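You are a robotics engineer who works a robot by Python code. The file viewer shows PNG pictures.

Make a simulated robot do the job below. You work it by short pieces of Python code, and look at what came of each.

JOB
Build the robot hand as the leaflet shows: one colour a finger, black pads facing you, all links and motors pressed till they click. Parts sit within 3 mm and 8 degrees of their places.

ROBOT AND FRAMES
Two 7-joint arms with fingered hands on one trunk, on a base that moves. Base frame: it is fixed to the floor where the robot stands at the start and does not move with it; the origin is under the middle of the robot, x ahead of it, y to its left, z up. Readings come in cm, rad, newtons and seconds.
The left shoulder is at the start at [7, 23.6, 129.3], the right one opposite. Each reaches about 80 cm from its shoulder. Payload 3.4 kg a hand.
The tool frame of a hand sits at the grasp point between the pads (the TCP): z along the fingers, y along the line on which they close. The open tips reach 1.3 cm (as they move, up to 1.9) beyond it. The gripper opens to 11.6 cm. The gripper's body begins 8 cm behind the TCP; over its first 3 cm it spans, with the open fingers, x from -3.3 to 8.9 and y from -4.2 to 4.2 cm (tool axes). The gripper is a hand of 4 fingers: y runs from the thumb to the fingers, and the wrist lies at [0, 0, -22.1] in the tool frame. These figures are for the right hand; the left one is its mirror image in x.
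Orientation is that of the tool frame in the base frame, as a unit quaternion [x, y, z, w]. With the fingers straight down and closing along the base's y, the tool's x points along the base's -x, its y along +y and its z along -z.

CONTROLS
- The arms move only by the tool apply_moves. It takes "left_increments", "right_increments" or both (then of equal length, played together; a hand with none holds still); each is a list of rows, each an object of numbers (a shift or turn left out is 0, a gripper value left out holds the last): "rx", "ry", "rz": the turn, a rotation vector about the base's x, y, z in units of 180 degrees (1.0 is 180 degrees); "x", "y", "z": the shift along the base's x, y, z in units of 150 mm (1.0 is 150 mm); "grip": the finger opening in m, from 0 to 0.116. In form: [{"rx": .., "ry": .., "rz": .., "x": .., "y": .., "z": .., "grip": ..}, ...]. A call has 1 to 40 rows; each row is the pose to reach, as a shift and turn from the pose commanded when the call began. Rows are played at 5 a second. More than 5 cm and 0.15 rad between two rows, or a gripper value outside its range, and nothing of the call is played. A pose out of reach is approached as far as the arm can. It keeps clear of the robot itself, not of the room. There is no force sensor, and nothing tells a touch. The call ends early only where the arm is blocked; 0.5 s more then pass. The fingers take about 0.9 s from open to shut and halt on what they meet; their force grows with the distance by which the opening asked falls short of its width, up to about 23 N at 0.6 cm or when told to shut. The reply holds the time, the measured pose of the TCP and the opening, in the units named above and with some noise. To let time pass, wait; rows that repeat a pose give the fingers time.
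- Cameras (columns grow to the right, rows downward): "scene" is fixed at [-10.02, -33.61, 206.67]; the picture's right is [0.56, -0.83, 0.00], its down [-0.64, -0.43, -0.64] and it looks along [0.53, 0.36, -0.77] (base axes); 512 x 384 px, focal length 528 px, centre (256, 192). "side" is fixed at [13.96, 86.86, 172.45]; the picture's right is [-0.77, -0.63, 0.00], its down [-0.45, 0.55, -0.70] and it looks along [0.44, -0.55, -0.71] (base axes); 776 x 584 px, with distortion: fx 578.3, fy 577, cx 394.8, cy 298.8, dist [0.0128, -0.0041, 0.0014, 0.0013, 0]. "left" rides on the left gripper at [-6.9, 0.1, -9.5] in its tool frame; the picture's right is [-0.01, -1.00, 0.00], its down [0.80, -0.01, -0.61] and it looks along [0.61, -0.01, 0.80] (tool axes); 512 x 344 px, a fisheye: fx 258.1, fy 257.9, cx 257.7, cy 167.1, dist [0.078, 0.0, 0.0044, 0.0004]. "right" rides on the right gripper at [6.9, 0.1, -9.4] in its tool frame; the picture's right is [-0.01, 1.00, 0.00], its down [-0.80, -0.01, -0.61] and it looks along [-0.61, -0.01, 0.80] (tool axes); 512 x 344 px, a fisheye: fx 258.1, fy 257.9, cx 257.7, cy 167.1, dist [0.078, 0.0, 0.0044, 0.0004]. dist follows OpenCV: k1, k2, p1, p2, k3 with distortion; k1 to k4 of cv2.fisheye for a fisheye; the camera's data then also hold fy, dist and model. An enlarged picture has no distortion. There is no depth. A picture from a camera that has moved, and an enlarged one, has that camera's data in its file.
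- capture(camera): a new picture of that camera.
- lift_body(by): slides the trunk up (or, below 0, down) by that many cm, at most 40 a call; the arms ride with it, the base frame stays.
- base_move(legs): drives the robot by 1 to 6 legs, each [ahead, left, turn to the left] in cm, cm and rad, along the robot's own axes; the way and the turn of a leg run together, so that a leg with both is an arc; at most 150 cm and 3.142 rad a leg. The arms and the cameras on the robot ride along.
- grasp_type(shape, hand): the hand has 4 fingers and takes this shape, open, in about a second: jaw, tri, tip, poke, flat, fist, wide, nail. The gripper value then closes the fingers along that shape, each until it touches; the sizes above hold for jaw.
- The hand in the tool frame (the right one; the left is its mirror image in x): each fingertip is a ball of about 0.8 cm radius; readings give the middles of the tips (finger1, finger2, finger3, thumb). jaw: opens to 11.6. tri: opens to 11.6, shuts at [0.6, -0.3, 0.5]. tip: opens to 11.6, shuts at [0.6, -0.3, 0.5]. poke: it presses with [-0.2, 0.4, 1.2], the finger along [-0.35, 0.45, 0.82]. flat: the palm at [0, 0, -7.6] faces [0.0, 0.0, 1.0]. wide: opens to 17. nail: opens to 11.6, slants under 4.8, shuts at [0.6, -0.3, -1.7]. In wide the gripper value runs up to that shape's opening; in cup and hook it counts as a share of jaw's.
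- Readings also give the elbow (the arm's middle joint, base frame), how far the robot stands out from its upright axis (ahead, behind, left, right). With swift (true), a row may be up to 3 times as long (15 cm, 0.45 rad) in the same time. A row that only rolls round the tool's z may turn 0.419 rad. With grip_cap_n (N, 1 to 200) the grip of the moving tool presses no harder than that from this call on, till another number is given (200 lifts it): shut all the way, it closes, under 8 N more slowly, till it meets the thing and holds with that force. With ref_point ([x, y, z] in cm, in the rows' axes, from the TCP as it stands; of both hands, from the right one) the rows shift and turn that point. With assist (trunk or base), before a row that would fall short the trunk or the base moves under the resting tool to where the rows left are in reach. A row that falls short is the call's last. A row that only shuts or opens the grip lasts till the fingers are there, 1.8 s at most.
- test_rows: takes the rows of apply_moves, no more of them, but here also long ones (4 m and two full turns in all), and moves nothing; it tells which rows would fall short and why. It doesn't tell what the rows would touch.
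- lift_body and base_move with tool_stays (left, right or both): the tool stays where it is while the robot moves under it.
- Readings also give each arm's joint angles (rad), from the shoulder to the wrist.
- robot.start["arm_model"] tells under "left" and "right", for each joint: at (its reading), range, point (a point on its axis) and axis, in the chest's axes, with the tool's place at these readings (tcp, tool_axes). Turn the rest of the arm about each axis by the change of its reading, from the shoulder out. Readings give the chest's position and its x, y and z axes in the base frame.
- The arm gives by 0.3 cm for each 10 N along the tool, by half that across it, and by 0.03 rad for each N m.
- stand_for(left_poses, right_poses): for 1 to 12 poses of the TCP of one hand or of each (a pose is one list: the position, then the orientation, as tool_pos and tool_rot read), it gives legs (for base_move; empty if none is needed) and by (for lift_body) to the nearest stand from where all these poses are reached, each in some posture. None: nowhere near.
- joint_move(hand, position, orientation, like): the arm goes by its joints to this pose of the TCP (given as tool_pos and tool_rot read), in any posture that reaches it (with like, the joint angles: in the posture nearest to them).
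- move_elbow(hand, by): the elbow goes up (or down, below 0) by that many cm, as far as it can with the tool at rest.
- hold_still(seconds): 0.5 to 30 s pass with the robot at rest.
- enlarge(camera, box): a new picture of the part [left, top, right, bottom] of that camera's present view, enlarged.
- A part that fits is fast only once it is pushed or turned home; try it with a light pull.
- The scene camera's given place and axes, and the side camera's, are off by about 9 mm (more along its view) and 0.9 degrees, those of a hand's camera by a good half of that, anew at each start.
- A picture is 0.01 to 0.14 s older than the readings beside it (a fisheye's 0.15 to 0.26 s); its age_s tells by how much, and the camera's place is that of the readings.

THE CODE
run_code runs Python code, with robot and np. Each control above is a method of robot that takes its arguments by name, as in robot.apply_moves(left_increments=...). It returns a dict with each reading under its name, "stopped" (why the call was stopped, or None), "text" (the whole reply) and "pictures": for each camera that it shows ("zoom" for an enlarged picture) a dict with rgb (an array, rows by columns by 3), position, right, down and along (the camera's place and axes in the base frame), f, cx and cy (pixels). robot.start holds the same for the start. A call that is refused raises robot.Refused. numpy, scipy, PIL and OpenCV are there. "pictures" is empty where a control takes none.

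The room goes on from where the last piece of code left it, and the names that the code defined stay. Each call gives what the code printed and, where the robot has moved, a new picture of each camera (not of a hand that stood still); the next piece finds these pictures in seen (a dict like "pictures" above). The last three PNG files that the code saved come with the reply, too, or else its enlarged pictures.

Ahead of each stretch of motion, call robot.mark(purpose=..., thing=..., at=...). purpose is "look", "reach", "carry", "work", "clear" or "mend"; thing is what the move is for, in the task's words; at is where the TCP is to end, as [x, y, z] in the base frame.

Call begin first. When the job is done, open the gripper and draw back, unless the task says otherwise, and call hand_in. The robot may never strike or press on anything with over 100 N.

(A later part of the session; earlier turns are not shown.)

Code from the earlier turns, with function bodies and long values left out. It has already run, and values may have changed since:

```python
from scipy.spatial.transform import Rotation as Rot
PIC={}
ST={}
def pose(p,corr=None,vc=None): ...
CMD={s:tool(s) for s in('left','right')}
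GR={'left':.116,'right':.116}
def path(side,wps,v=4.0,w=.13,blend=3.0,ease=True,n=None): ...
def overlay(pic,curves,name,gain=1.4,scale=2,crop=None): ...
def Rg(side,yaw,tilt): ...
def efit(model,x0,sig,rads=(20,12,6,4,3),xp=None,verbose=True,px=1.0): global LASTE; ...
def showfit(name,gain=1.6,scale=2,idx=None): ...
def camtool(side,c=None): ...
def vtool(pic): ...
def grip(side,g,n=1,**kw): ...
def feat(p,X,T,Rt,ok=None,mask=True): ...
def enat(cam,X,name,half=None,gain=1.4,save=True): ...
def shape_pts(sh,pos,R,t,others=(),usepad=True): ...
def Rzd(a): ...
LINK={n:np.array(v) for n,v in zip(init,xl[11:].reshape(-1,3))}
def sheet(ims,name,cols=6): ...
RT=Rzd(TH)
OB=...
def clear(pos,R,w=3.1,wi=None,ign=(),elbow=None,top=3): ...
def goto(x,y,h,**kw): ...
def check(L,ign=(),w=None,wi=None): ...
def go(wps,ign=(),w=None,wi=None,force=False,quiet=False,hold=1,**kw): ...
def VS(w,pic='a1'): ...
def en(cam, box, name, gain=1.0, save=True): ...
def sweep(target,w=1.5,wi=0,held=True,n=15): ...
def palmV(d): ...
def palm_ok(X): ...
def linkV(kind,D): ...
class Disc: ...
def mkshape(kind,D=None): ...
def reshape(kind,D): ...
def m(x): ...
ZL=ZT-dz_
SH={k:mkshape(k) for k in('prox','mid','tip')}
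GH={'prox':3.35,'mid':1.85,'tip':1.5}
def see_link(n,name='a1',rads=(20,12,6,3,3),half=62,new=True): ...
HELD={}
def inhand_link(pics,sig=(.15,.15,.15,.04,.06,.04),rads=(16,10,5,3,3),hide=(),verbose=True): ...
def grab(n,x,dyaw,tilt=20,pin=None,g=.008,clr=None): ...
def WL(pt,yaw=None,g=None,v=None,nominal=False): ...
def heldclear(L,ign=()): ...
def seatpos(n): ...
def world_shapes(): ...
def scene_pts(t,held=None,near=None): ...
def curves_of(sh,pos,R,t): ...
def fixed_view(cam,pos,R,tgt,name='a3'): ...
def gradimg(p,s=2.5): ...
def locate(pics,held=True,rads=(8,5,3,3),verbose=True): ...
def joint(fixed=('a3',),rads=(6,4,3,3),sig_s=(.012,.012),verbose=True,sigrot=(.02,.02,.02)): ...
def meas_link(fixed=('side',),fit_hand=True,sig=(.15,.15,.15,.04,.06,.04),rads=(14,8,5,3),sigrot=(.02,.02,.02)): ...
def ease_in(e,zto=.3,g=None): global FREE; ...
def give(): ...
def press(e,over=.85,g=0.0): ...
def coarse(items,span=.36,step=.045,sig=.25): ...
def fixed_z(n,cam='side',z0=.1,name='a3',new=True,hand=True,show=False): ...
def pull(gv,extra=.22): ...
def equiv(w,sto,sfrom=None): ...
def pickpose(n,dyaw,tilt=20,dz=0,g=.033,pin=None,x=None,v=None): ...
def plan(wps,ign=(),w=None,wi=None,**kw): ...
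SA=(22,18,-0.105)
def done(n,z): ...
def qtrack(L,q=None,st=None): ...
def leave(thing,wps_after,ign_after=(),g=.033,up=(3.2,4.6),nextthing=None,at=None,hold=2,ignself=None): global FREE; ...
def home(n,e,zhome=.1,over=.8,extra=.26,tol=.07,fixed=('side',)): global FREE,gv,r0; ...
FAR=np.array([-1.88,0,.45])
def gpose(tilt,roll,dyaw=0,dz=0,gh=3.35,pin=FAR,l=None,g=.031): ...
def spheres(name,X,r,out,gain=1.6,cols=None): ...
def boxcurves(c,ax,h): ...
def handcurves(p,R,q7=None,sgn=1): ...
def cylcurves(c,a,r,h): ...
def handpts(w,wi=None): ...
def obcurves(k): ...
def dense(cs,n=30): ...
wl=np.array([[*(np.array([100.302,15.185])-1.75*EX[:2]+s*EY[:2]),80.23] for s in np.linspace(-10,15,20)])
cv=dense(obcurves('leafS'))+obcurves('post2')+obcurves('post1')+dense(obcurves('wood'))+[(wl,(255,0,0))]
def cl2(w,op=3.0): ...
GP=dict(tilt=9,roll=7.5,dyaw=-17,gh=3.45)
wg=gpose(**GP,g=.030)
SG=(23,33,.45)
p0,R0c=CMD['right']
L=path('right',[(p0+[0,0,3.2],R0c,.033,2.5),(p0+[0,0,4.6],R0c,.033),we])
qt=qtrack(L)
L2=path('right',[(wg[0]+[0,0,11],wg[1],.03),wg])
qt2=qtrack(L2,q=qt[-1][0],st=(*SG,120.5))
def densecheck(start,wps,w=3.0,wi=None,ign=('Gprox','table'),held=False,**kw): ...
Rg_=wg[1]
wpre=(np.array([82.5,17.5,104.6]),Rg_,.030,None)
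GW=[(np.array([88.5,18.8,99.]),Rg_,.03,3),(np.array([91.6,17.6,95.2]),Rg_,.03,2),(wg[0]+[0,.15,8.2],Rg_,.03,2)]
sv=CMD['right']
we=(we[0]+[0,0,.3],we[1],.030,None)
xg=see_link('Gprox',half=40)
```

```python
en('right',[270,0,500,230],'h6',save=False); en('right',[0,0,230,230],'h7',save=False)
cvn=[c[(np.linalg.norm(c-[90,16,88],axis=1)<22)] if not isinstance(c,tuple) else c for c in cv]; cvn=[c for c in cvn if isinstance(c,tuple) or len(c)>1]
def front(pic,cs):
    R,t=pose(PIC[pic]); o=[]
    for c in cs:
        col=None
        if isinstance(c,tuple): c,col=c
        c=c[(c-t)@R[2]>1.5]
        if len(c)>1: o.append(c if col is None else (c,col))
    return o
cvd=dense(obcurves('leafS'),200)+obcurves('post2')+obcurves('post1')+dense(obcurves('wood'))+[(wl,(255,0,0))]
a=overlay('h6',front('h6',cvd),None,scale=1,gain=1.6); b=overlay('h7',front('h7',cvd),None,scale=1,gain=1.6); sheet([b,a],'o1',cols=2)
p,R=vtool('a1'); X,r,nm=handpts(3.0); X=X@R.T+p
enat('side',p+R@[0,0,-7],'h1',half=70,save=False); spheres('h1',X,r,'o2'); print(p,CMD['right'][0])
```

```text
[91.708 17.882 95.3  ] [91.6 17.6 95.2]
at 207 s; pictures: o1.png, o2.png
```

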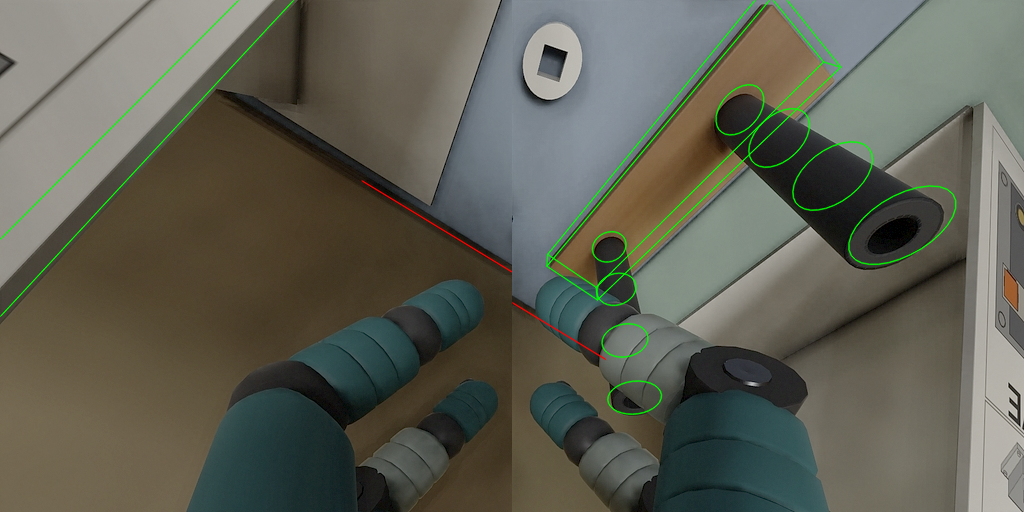

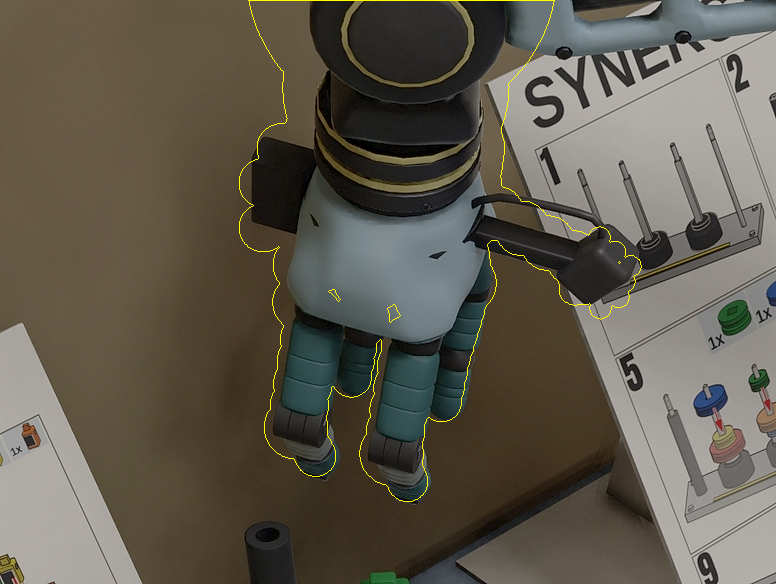

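```python
LINK['Gprox']=np.array([xg[0],xg[1],xg[3]])
for t_,r_ in((9,7.5),(9,6.5),(10,6),(11,6.5),(12,6.5)): print(t_,r_,cl2(gpose(t_,r_,-17,gh=3.45)))
GP=dict(tilt=10,roll=6,dyaw=-17,gh=3.45); wg=gpose(**GP,g=.030)
wps=[(wg[0]+[0,.15,8.2],wg[1],.03,2),(wg[0]+[0,0,6],wg[1],.03,2),(wg[0]+[0,0,2.6],wg[1],.03,2)]
for o in densecheck(vtool('a1'),wps): print(o)
go([VS(w) for w in wps],ign=['Gprox'],hold=2)
xg=see_link('Gprox',half=55); print(xg)
```

```text
9 7.5 [(0.55, 'post2', 'idle'), (0.82, 'leafS', 'cam'), (1.76, 'disc7', 'near'), (1.95, 'wall', 'idle')]
9 6.5 [(0.6, 'post2', 'idle'), (0.65, 'leafS', 'cam'), (1.77, 'disc7', 'near'), (1.89, 'wall', 'idle')]
10 6 [(0.52, 'leafS', 'cam'), (0.67, 'post2', 'idle'), (1.76, 'disc7', 'near'), (1.93, 'wall', 'idle')]
11 6.5 [(0.56, 'leafS', 'cam'), (0.7, 'post2', 'idle'), (1.73, 'disc7', 'near'), (2.03, 'wall', 'idle')]
12 6.5 [(0.52, 'leafS', 'cam'), (0.74, 'post2', 'idle'), (1.71, 'disc7', 'near'), (2.09, 'wall', 'idle')]
(array([91.8, 17.5, 94.5]), (1.92, 'post2', 'idle'), None)
(array([92. , 16.7, 92.8]), (1.43, 'leafS', 'body'), None)
(array([92.1, 16.3, 91. ]), (0.9, 'leafS', 'body'), None)
(array([92.1, 16.2, 89.1]), (0.64, 'post2', 'idle'), None)
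(array([92.1, 16.2, 87.2]), (0.67, 'post2', 'idle'), None)
(array([92.1, 16.2, 86.3]), (0.67, 'post2', 'idle'), None)
rows 8 clearance ((0.5, 'leafS', 'body'), 3) | every row is in reach
>> ["right joints allow a turn about the tool's z of: [4.189, -1.571]"]
right pos [92.   16.05 86.19] err [0.02 0.16 0.01] roterr deg [ 0.17 -0.13 -0.26] w 3.0 
   tips [[1.89, 2.28, 0.49], [-1.9, 2.44, 0.52], [-1.91, -2.29, 0.45], [1.92, -2.43, 0.5]] 
   q [1.468, 1.075, -1.824, 1.304, 1.463, -1.079, -1.311] elbow [63.34, 0.64, 118.37]
t 208.6 base [23.01, 32.8, 0.448] chest [23.27, 32.71, 120.4] stopped None
fit n 178 inl 175 rms 0.73 x [ 93.623  17.005  80.023 -44.559] sd [0.017 0.007 0.02  0.378]
[ 93.623  17.005  80.023 -44.559]
at 209 s; pictures: scene, right, side, o1.png
```

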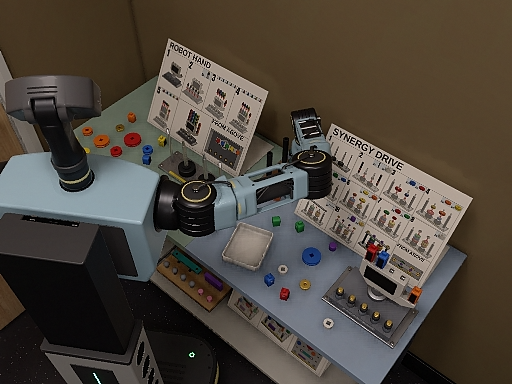

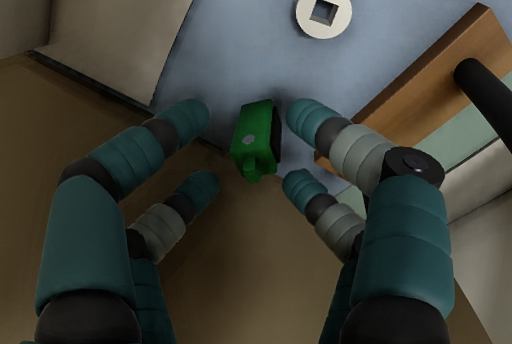

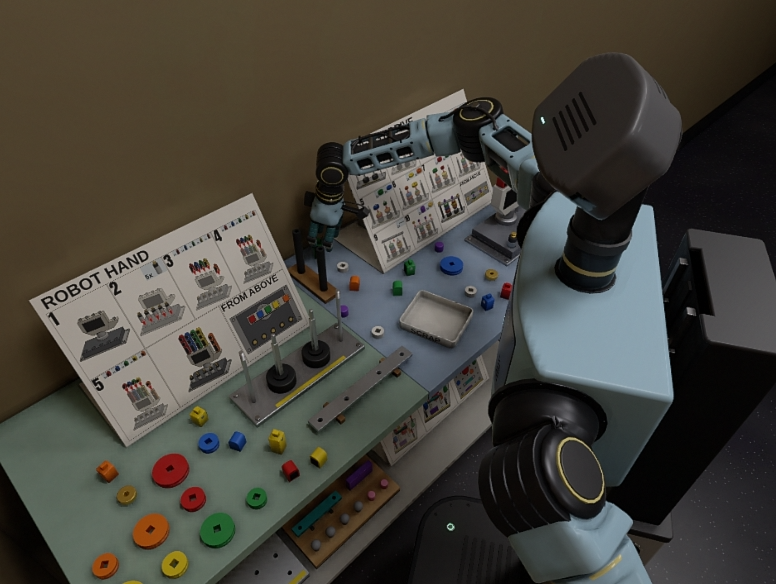

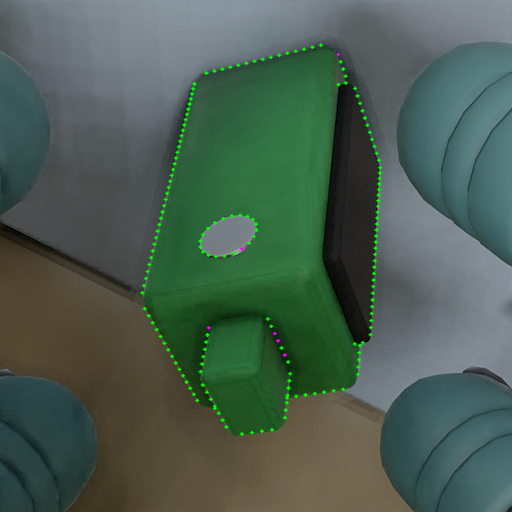

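```python
n='Gprox'; l=np.array([xg[0],xg[1],xg[3]]); wg=gpose(**GP,g=.030,l=l); wg=(wg[0]+[0,0,xg[2]-ZL],)+wg[1:]
w=VS(wg); p0=CMD['right'][0]; d=w[0]-p0; print(d,clear(w[0],w[1],3.0,ign=[n,'table']))
go([(p0+[d[0],d[1],d[2]*.3],w[1],None),w],ign=[n],v=1.2,hold=0,quiet=True)
grip('right',.008,1,quiet=True); print('width',ST['right_width'],ST['right_fingertips'])
OB.pop(n,None); R_=wg[1].T@Rzd(xg[3]); GHG=3.45
HELD.update(n=n,R=R_,R0=R_.copy(),b=FAR-R_@[-.07,0,GHG],dyaw=73,tilt=10,pin=FAR)
en('right',[190,90,320,220],'a1',gain=1.5); enat('side',np.array([92,16,88.]),'o2',half=65)
```

```text
[-0.061  0.03  -2.521] [(0.43, 'leafS', 'cam'), (1.01, 'post2', 'idle'), (1.54, 'disc7', 'near')]
rows 4 clearance ((0.43, 'leafS', 'cam'), 3) | every row is in reach
>> ["right joints allow a turn about the tool's z of: [4.363, -1.571]"]
>> ["right joints allow a turn about the tool's z of: [4.363, -1.571]"]
width 1.48 [[1.89, 0.39, 0.03], [-1.94, 1.73, 0.44], [-1.87, -1.62, 0.38], [1.93, -0.72, 0.12]]
at 217 s; pictures: scene, right, side, a1.png, o2.png
```

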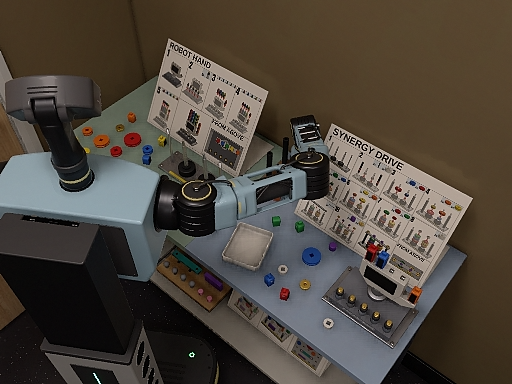

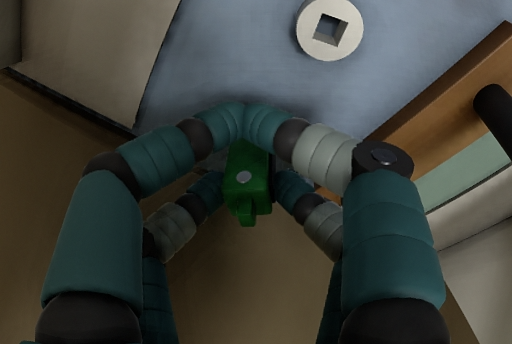

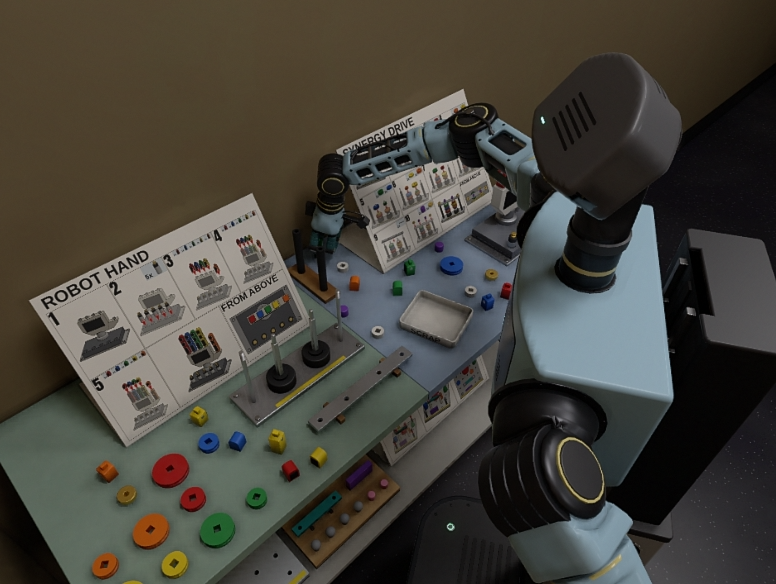

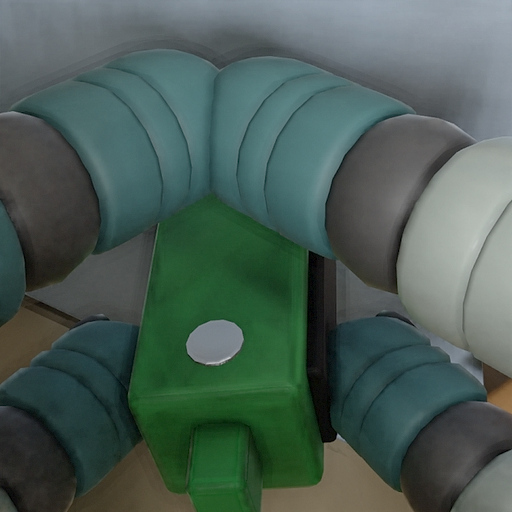

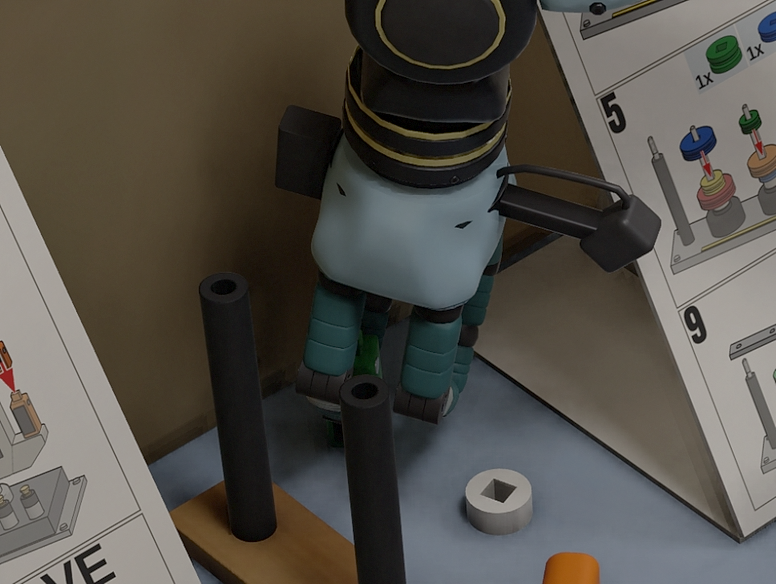

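```python
def nearmask(Xt,tc,margin=.1):
    """tool-frame points hidden by the shut near pair"""
    hp,hr,nm=handpts(0,1.8); s_=np.array([k=='near' for k in nm]); hp=hp[s_]; hr=hr[s_]
    d=tc-Xt; d/=np.linalg.norm(d,axis=1)[:,None]; v=hp[None]-Xt[:,None]; s=(v*d[:,None]).sum(-1)
    return ((np.linalg.norm(v-s[...,None]*d[:,None],axis=-1)<hr+margin)&(s>0)).any(1)
def inhand_link(pics,sig=(.15,.15,.15,.04,.06,.04),rads=(16,10,5,3,3),hide=(),verbose=True):
    kind=HELD['n'][1:]; Rt=camtool('right'); b0,R0_=HELD['b'],HELD['R']; h=np.array([0,0,GH[kind]])
    def dec(x):
        R=Rot.from_rotvec(x[3:]).as_matrix()@R0_; return b0+R0_@h+x[:3]-R@h,R
    def m(x):
        X,T,ok=shape_pts(SH[kind],*dec(x),Rt[1],hide)
        if HELD['pin'][0]<0: ok=ok&~nearmask(X,Rt[1])
        return [feat(PIC[k],X,T,Rt,ok) for k in pics]
    x=efit(m,np.zeros(6),sig,rads=rads,px=1.2,verbose=verbose); HELD['b'],HELD['R']=dec(x)
    print('   in hand: grip pt',HELD['b']+HELD['R']@h,'turn vs nominal (deg, tool axes)',np.degrees(Rot.from_matrix(HELD['R']@HELD['R0'].T).as_rotvec()).round(1))
    return x
en('right',[190,105,320,235],'a1',save=False)
inhand_link(['a1'],sig=(.2,.2,.2,.1,.1,.15),rads=(30,20,12,6,3,3)); inhand_link(['a1'],sig=(.2,.2,.2,.1,.1,.15),rads=(8,5,3,3)); showfit('o1',scale=2)
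print(np.degrees(Rot.from_matrix(HELD['R']@(Rg('right',90,10).T).T).as_rotvec()))
```

```text
fit n 94 inl 91 rms 0.5 x [-0.053  0.01  -0.001  0.076 -0.01   0.124] sd [0.038 0.005 0.035 0.004 0.013 0.008]
   in hand: grip pt [-1.936 -0.046  0.558] turn vs nominal (deg, tool axes) [ 4.4 -0.6  7.1]
fit n 94 inl 91 rms 0.5 x [-0.001 -0.     0.001  0.    -0.     0.   ] sd [0.038 0.005 0.035 0.003 0.013 0.008]
   in hand: grip pt [-1.937 -0.046  0.559] turn vs nominal (deg, tool axes) [ 4.4 -0.6  7.1]
[-4.405 -1.355 -9.717]
at 219 s; pictures: o1.png
```

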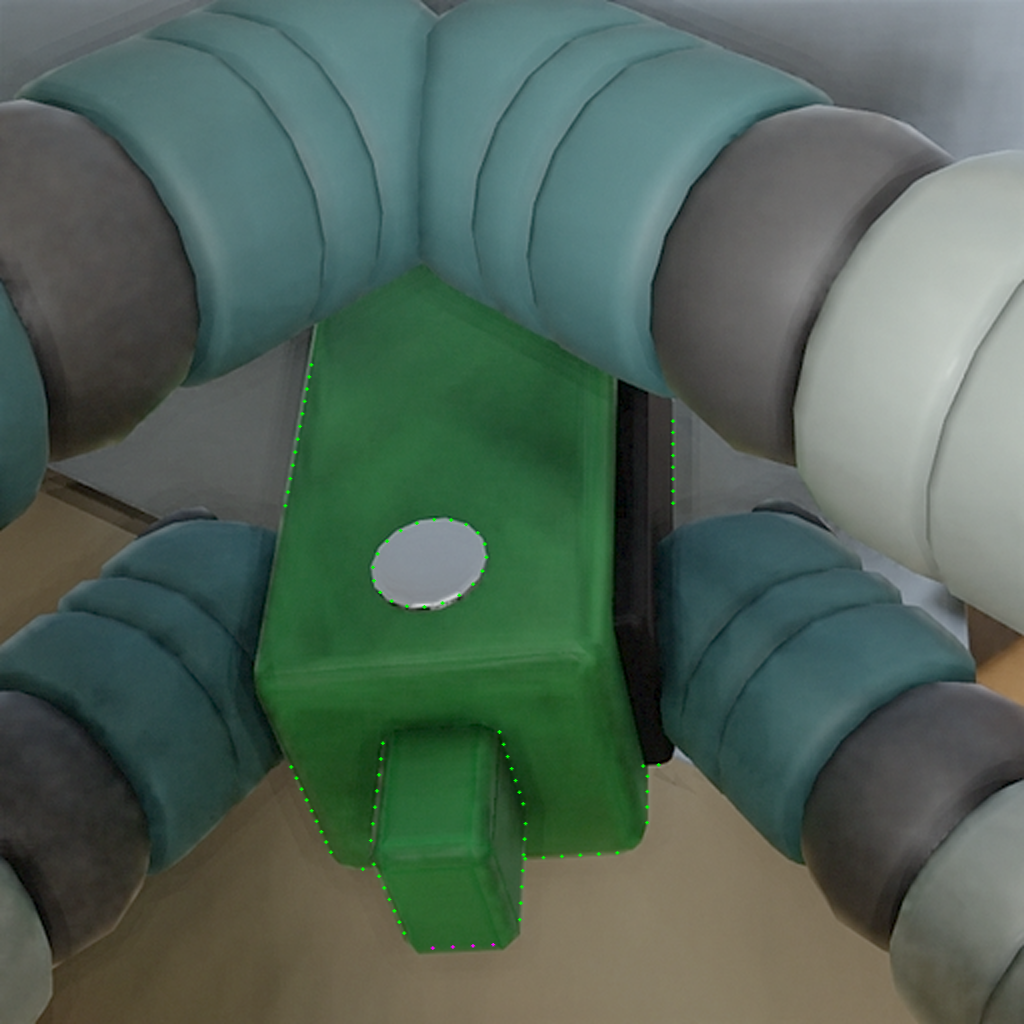

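```python
tgt=seatpos(n); robot.mark(purpose='carry',thing='green base link',at=[float(v) for v in WL(tgt)[0]])
p0,R0c=CMD['right']; R1=Rzd(35)@R0c
wps=[(p0+[0,.1,3],R0c,0.,2),(p0+[0,.3,8.2],R0c,0.,2.5),(np.array([91.4,17.6,95.2]),R0c,0.,2.5),(np.array([88,18.8,99.5]),R0c,0.,3),(np.array([81.5,17.5,106.]),R1,0.)]
oo=densecheck(CMD['right'],wps,w=0,wi=1.8,held=True)
for o in oo: print(o)
assert min(o[1][0] for o in oo[1:])>.55
go(wps,w=0,wi=1.8,hold=0)
print(sweep(SA,0,1.8,n=40))
en('right',[190,105,320,235],'a1',save=False); inhand_link(['a1'],sig=(.2,.2,.2,.1,.1,.15),rads=(20,12,6,3,3)); showfit('o1',scale=1)
```

```text
(array([91.9, 16. , 84.6]), (0.54, 'leafS', 'cam'), (3.51, 'wood'))
(array([91.9, 16. , 86.6]), (0.66, 'leafS', 'body'), (3.53, 'wall'))
(array([91.9, 16.1, 89. ]), (0.63, 'leafS', 'body'), (3.54, 'wall'))
(array([91.9, 16.3, 91.4]), (0.75, 'leafS', 'body'), (3.57, 'wall'))
(array([91.6, 16.9, 93.6]), (1.04, 'leafS', 'body'), (3.89, 'wall'))
(array([90.8, 17.8, 95.8]), (1.81, 'leafS', 'near'), (3.25, 'post2'))
(array([89.1, 18.4, 98.1]), (1.84, 'leafS', 'near'), (3.0, 'post2'))
(array([ 87.5,  18.7, 100. ]), (2.39, 'leafS', 'near'), (4.41, 'post2'))
(array([ 86.2,  18.4, 101.3]), (3.53, 'leafS', 'near'), (6.13, 'post2'))
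(array([ 84.8,  18.2, 102.7]), (4.36, 'leafS', 'near'), (7.01, 'post1'))
(array([ 83.5,  17.9, 104. ]), (5.38, 'leafS', 'near'), (7.97, 'post1'))
(array([ 82.2,  17.6, 105.3]), (6.55, 'leafS', 'near'), (8.94, 'leafS'))
(array([ 81.5,  17.5, 106. ]), (7.61, 'leafS', 'near'), (9.48, 'leafS'))
rows 13 clearance ((0.66, 'leafS', 'body'), 1) | every row is in reach
>> ["right joints allow a turn about the tool's z of: [4.712, -1.222]"]
right pos [ 81.67  17.82 106.18] err [0.17 0.32 0.18] roterr deg [ 0.15 -0.44 -0.45] w 1.49 
   tips [[1.89, 0.39, 0.03], [-1.94, 1.73, 0.44], [-1.87, -1.62, 0.38], [1.93, -0.72, 0.12]] 
   q [1.815, 1.422, -1.614, 1.883, 1.593, -1.553, -1.758] elbow [57.09, -6.64, 122.42]
t 223.1 base [23.01, 32.8, 0.448] chest [23.33, 32.76, 120.82] stopped None
sweep to [ 63.736 -25.741 106.   ] (3.82, 'Bprox', 'near') (2.01, 'Bprox')
True
fit n 95 inl 95 rms 0.71 x [ 0.021 -0.001 -0.03   0.011  0.008  0.029] sd [0.039 0.005 0.036 0.004 0.013 0.008]
   in hand: grip pt [-1.916 -0.048  0.528] turn vs nominal (deg, tool axes) [ 5.  -0.1  8.7]
at 224 s; pictures: scene, right, side, o1.png
```

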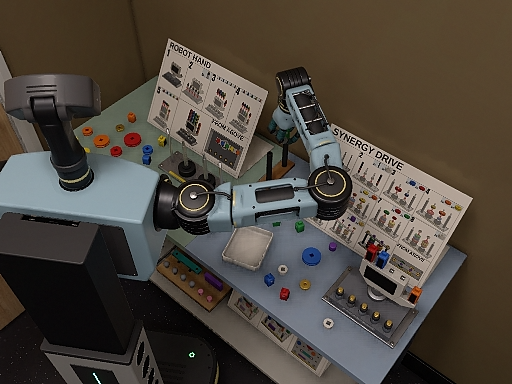

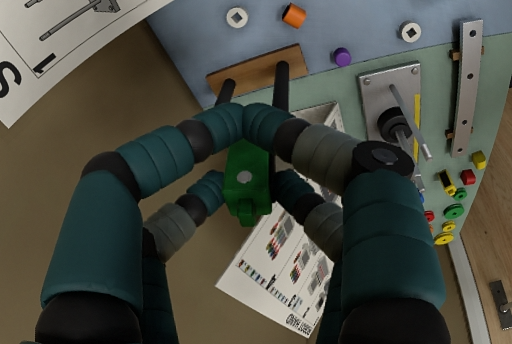

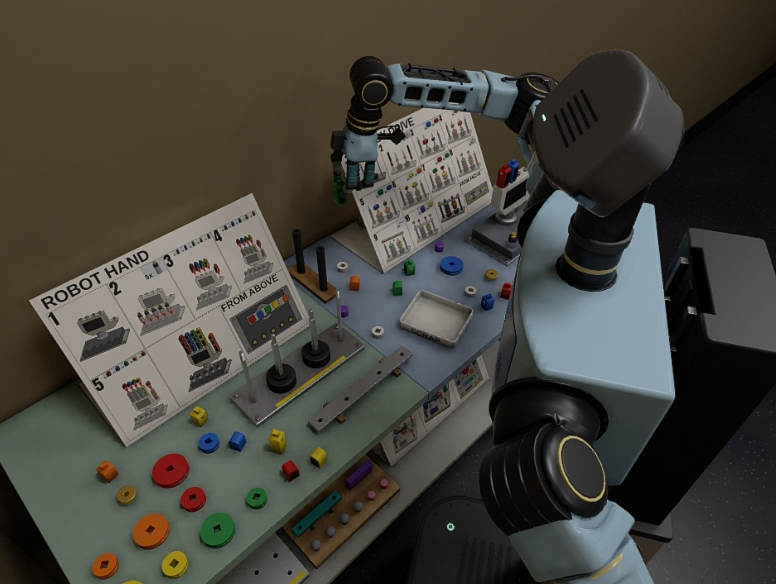

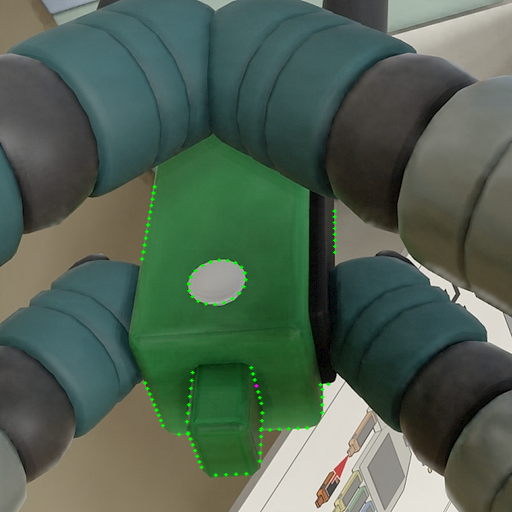

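```python
goto(*SA)
wps=[WL(tgt+RT@[-.3,-.3,4.0]),WL(tgt+[0,0,1.5],v=2)]
oo=densecheck(CMD['right'],wps,w=0,wi=1.8,held=True,ign=['t3'])
for o in oo: print(o)
assert min(o[1][0] for o in oo)>.5 and min(o[2][0] for o in oo)>.6
go(wps,w=0,wi=1.8,hold=2)
e,a=meas_link()
```

```text
base [22.45, 18.3, -0.097] t 228.6 None right [64.35, -24.62, 106.24]
(array([ 64.4, -24.7, 106. ]), (4.31, 'Bprox', 'idle'), (2.48, 'Bprox'))
(array([ 64.4, -24.8, 105.5]), (3.89, 'Bprox', 'idle'), (2.09, 'Bprox'))
(array([ 64.4, -24.9, 105. ]), (3.52, 'Bprox', 'idle'), (1.79, 'Bprox'))
(array([ 64.4, -25. , 104.5]), (3.22, 'Bprox', 'idle'), (1.57, 'Bprox'))
(array([ 64.4, -25.1, 104. ]), (3.0, 'Bprox', 'idle'), (1.32, 'Bprox'))
(array([ 64.5, -25.2, 103.6]), (2.84, 'Bprox', 'idle'), (1.2, 'Bprox'))
(array([ 64.5, -25.2, 102.9]), (2.63, 'Bprox', 'idle'), (1.23, 'Bprox'))
(array([ 64.7, -25.1, 101.4]), (1.51, 'Bprox', 'idle'), (1.08, 'Bprox'))
(array([ 64.8, -25. , 100.5]), (1.1, 'Bprox', 'idle'), (0.98, 'Bprox'))
rows 11 clearance ((1.1, 'Bprox', 'idle'), 8) | every row is in reach
>> ["right joints allow a turn about the tool's z of: [5.585, -0.349]"]
right pos [ 64.81 -25.3  100.54] err [ 0.   -0.29  0.01] roterr deg [ 0.17 -0.21 -0.15] w 1.49 
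   tips [[1.89, 0.39, 0.03], [-1.9, 1.72, 0.36], [-1.87, -1.62, 0.38], [1.93, -0.72, 0.12]] 
   q [1.656, 1.36, -1.618, 1.691, 1.717, -1.489, -2.663] elbow [32.61, -32.62, 121.39]
t 232.2 base [22.46, 18.29, -0.095] chest [22.17, 18.2, 120.76] stopped None
fit n 93 inl 93 rms 0.54 x [ 0.04  -0.014 -0.054  0.008  0.001  0.012] sd [0.037 0.005 0.034 0.003 0.012 0.007]
   in hand: grip pt [-1.875 -0.061  0.474] turn vs nominal (deg, tool axes) [ 5.5 -0.   9.4]
fit n 417 inl 395 rms 0.76 x [-0.     0.001 -0.002 -0.072 -0.042  0.009] sd [0.001 0.001 0.001 0.018 0.02  0.019]
   hand only: link-seat [ 0.144 -0.239  1.434]
JOINT link-seat [ 0.101 -0.343  1.485] turn [-0.2 -0.5 -1.1] sd [0.007 0.014 0.011] [0.4 0.2 0.3] scales [-0.008 -0.004] fixed off [0.011 0.019 0.007] grip pt [-1.786 -0.055  0.38 ] vis-cmd [ 0.071 -0.19  -0.143]
at 237 s; pictures: scene, right, left, side, o1.png
```

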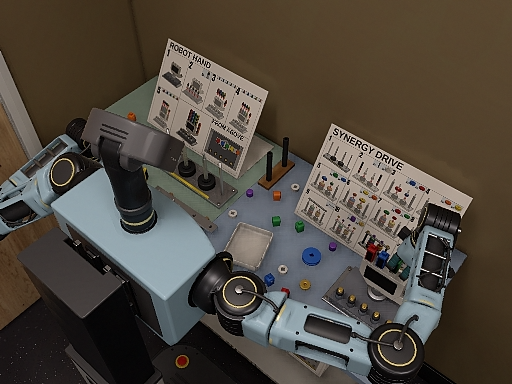

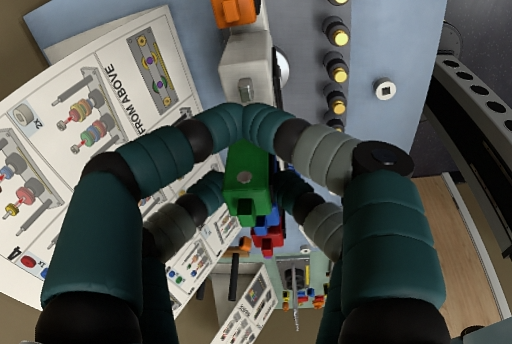

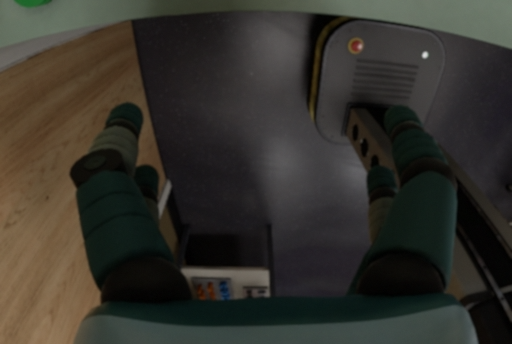

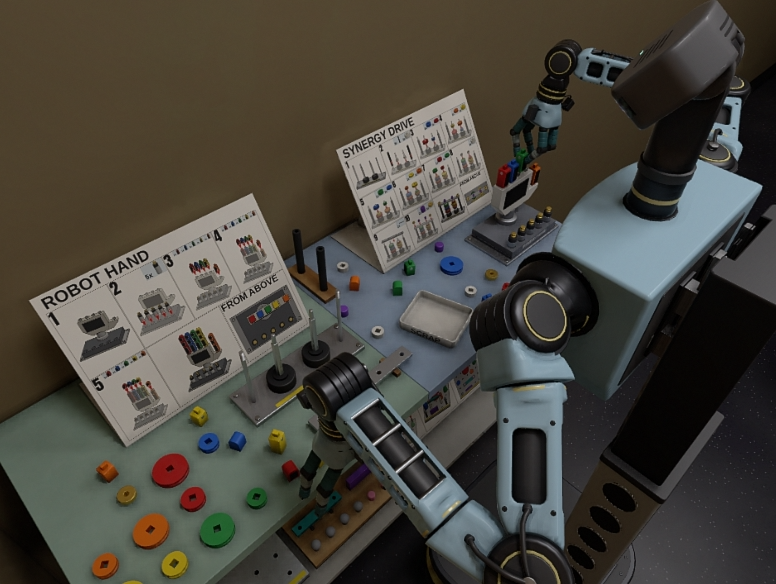

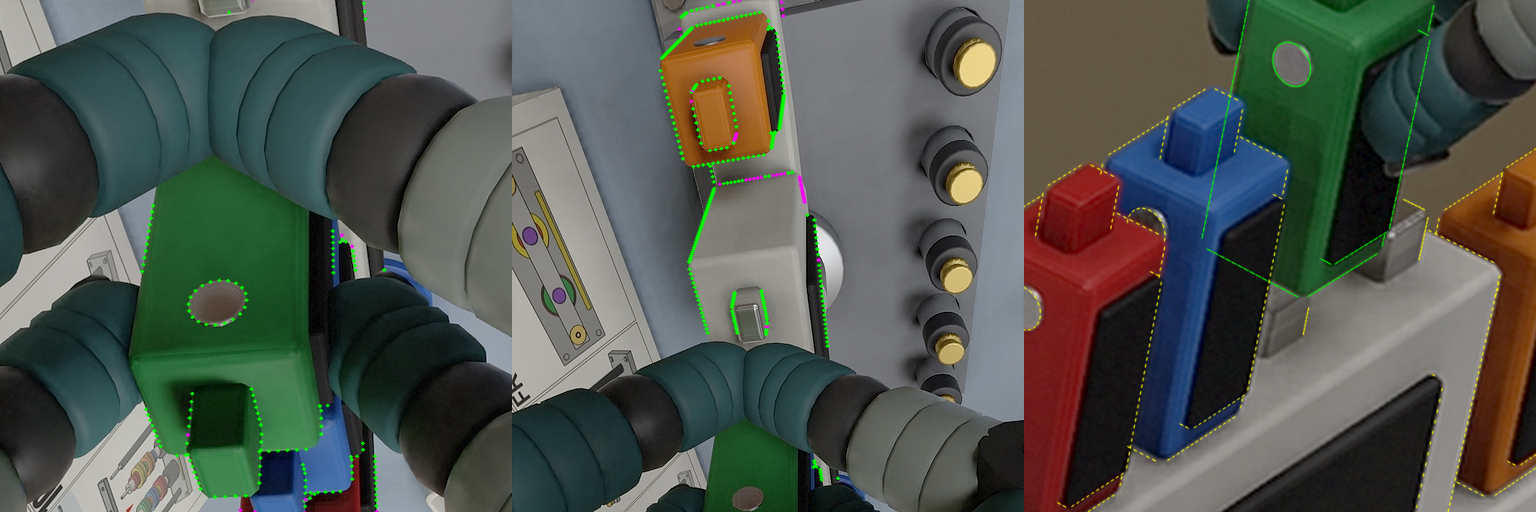

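```python
robot.mark(purpose='work',thing='green base link',at=[float(v) for v in WL(tgt)[0]])
go([VS(WL(tgt+[0,0,1.15]))],n=2,hold=2,w=0,wi=1.8,quiet=True)
e,a=meas_link()
```

```text
rows 4 clearance ((0.81, 'Bprox', 'idle'), 1) | every row is in reach
>> ["right joints allow a turn about the tool's z of: [5.585, -0.175]"]
fit n 93 inl 93 rms 0.54 x [-0.066 -0.004  0.074  0.     0.002 -0.001] sd [0.037 0.005 0.034 0.004 0.012 0.007]
   in hand: grip pt [-1.851 -0.059  0.453] turn vs nominal (deg, tool axes) [5.5 0.2 9.5]
fit n 398 inl 382 rms 0.72 x [-0.     0.001 -0.002 -0.086 -0.116 -0.125] sd [0.001 0.001 0.001 0.018 0.019 0.019]
   hand only: link-seat [0.093 0.084 1.247]
JOINT link-seat [ 0.039 -0.019  1.181] turn [-0.5  0.5  0. ] sd [0.007 0.017 0.015] [0.4 0.2 0.4] scales [-0.006 -0.01 ] fixed off [0.014 0.02  0.01 ] grip pt [-1.763 -0.048  0.369] vis-cmd [ 0.154 -0.162 -0.116]
at 245 s; pictures: scene, right, side, o1.png
```

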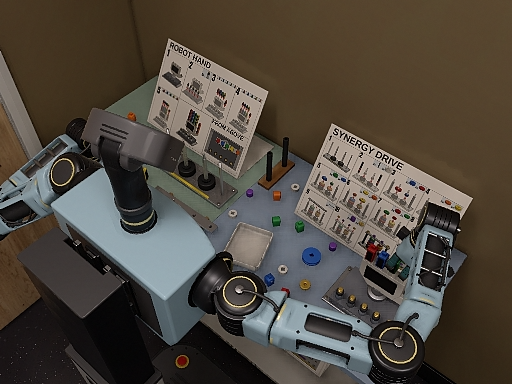

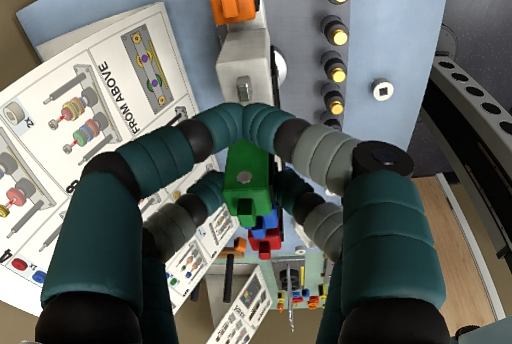

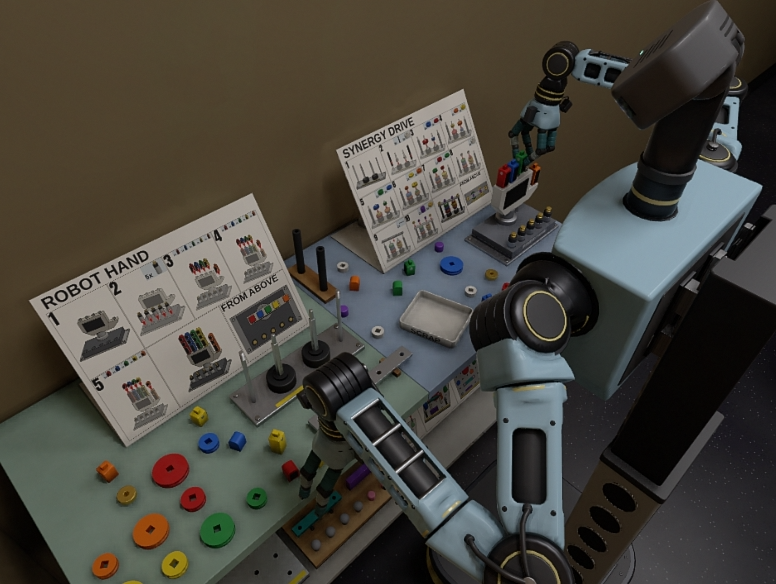

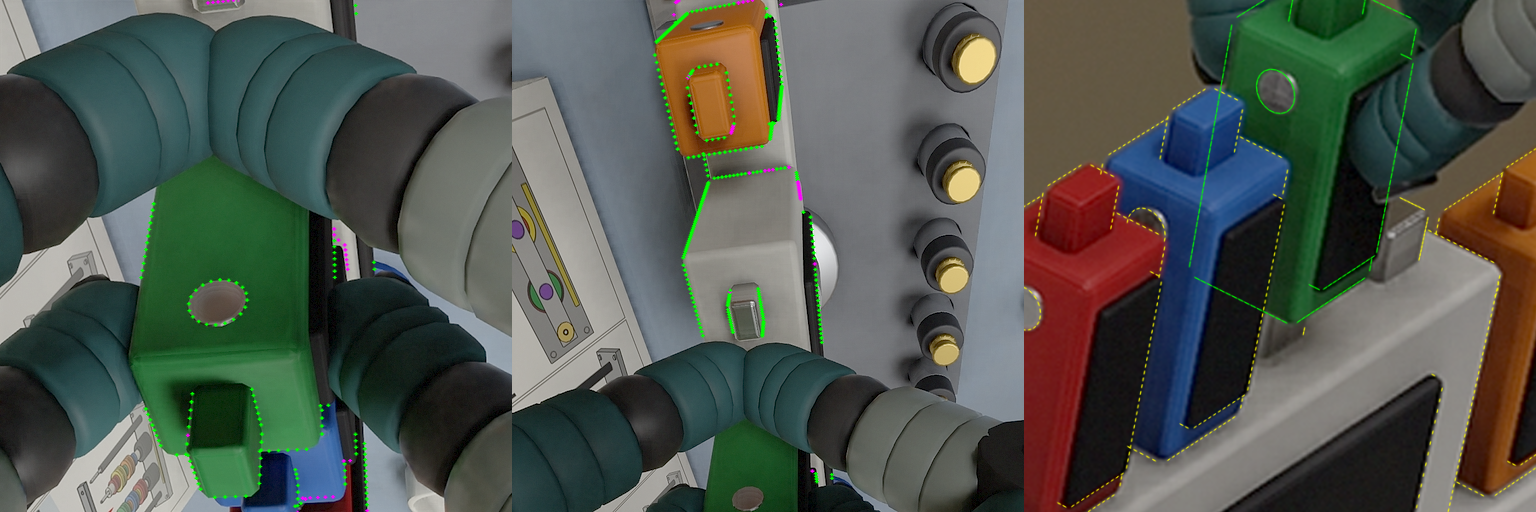

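```python
ease_in(e)
e,a=meas_link(); print('give',give())
```

```text
>> ["right joints allow a turn about the tool's z of: [5.585, -0.175]"]
fit n 95 inl 95 rms 0.54 x [-0.09  -0.018  0.081  0.012 -0.012 -0.002] sd [0.036 0.005 0.033 0.003 0.012 0.007]
   in hand: grip pt [-1.853 -0.066  0.45 ] turn vs nominal (deg, tool axes) [ 6.  -0.1  9.5]
fit n 366 inl 342 rms 0.69 x [-0.     0.    -0.002  0.012  0.028  0.048] sd [0.001 0.001 0.001 0.018 0.019 0.029]
   hand only: link-seat [-0.064 -0.006  0.182]
JOINT link-seat [-0.043  0.047  0.223] turn [ 0.6 -0.2 -0. ] sd [0.007 0.018 0.015] [0.4 0.2 0.3] scales [-0.002  0.006] fixed off [0.009 0.02  0.005] grip pt [-1.884 -0.069  0.473] vis-cmd [ 0.006 -0.296 -0.112]
give 0.0036441915409568537
at 254 s; pictures: scene, right, side, o1.png
```

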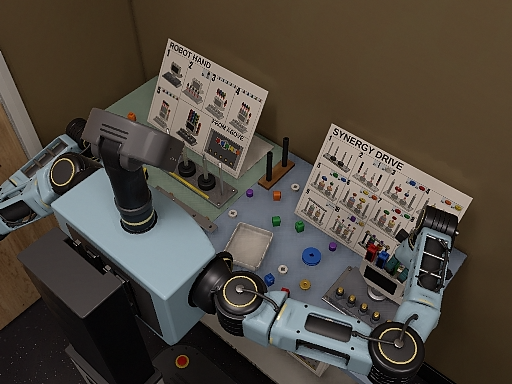

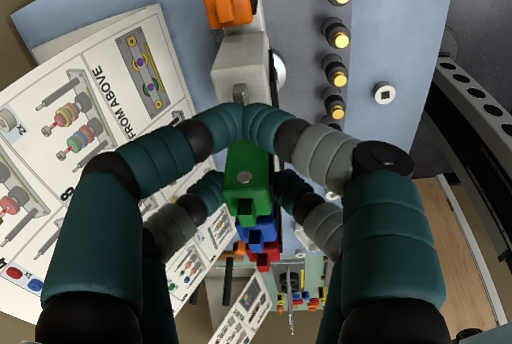

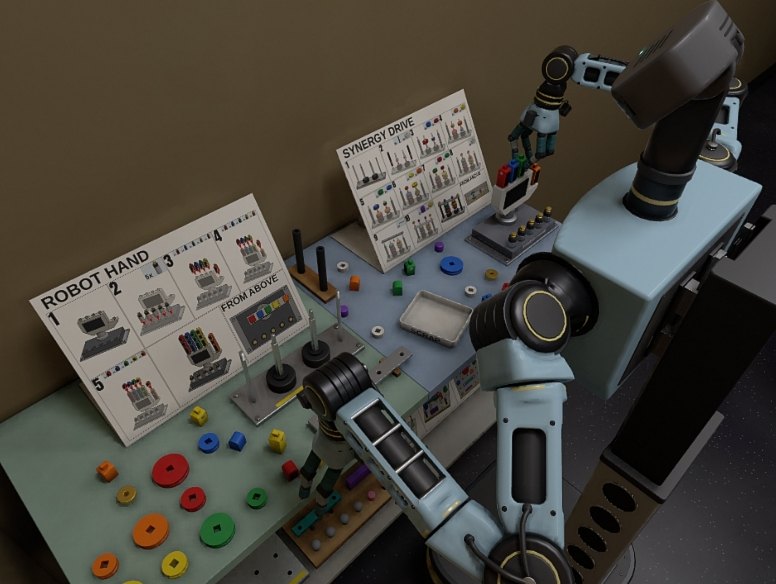

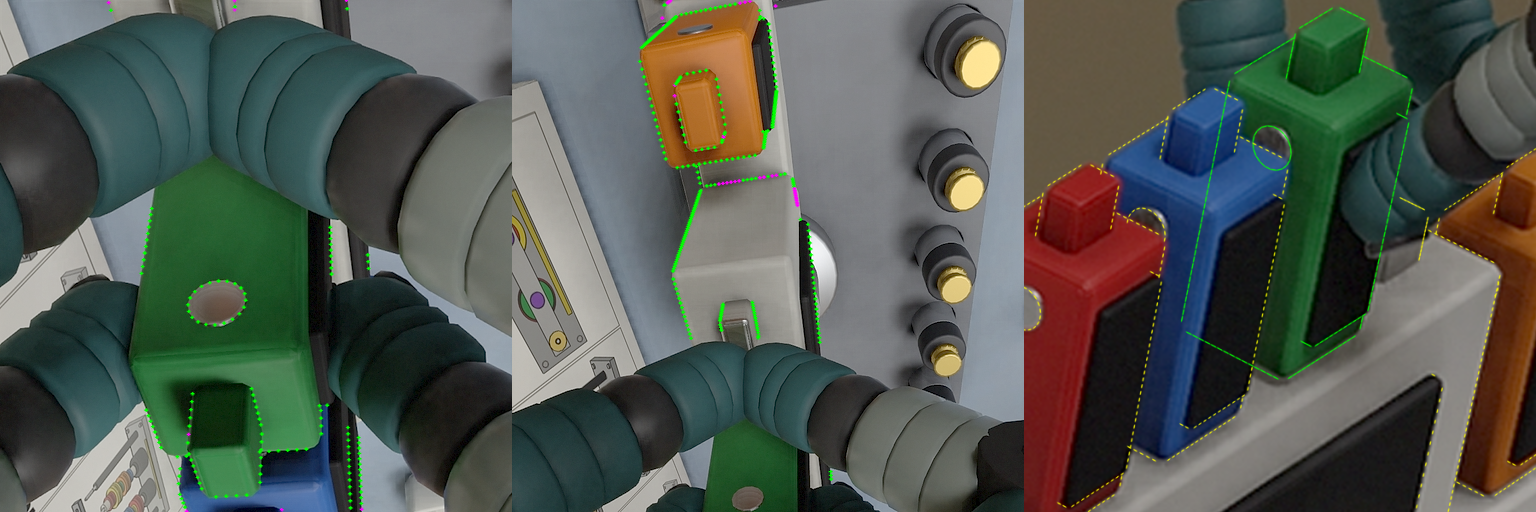

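```python
z=home(n,e)
```

```text
side z of Gprox: 0.191 +-0.021 (u -0.040, n 76)
>> ["right joints allow a turn about the tool's z of: [5.585, -0.175]"]
fit n 97 inl 96 rms 0.49 x [ 0.001 -0.08  -0.141 -0.009  0.014  0.001] sd [0.036 0.005 0.032 0.003 0.012 0.007]
   in hand: grip pt [-1.882 -0.148  0.332] turn vs nominal (deg, tool axes) [5.5 0.2 9.3]
fit n 343 inl 328 rms 0.73 x [-0.     0.001 -0.001 -0.124 -0.078 -0.191] sd [0.001 0.001 0.001 0.019 0.019 0.031]
   hand only: link-seat [0.107 0.148 0.314]
JOINT link-seat [0.119 0.194 0.287] turn [ 0.5 -0.1  0. ] sd [0.009 0.025 0.021] [0.5 0.2 0.3] scales [0.003 0.005] fixed off [0.011 0.02  0.005] grip pt [-1.92  -0.151  0.372] vis-cmd [ 0.103 -0.159  0.847]
PRESS give 0.9591025528875434 reading give [ 0.12  -0.05   0.723]
   side z of Gprox: 0.090 +-0.021 (u -0.018, n 71)
>> ["right joints allow a turn about the tool's z of: [5.585, -0.175]"]
fit n 95 inl 95 rms 0.55 x [ 0.054 -0.008  0.125  0.01  -0.007  0.004] sd [0.037 0.005 0.034 0.003 0.012 0.007]
   in hand: grip pt [-1.866 -0.159  0.497] turn vs nominal (deg, tool axes) [ 6.  -0.3  9.4]
fit n 375 inl 353 rms 0.7 x [-0.     0.001 -0.002 -0.214 -0.061 -0.093] sd [0.001 0.001 0.001 0.018 0.018 0.028]
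   hand only: link-seat [0.19  0.092 0.209]
JOINT link-seat [0.191 0.133 0.207] turn [ 0.4 -0.2 -0. ] sd [0.01  0.026 0.02 ] [0.5 0.2 0.3] scales [0.    0.003] fixed off [0.012 0.019 0.006] grip pt [-1.889 -0.161  0.518] vis-cmd [ 0.155 -0.215 -0.277]
PULL give -0.16494106035609946 reading give [ 0.1   -0.15  -0.266]
   side z of Gprox: 0.087 +-0.021 (u -0.019, n 72)
z 0.1907300778083231 0.08963389473031948 0.0871479967049253 joint z 0.2873489150750146 0.2069239626409285
at 273 s; pictures: scene, side, o1.png
```

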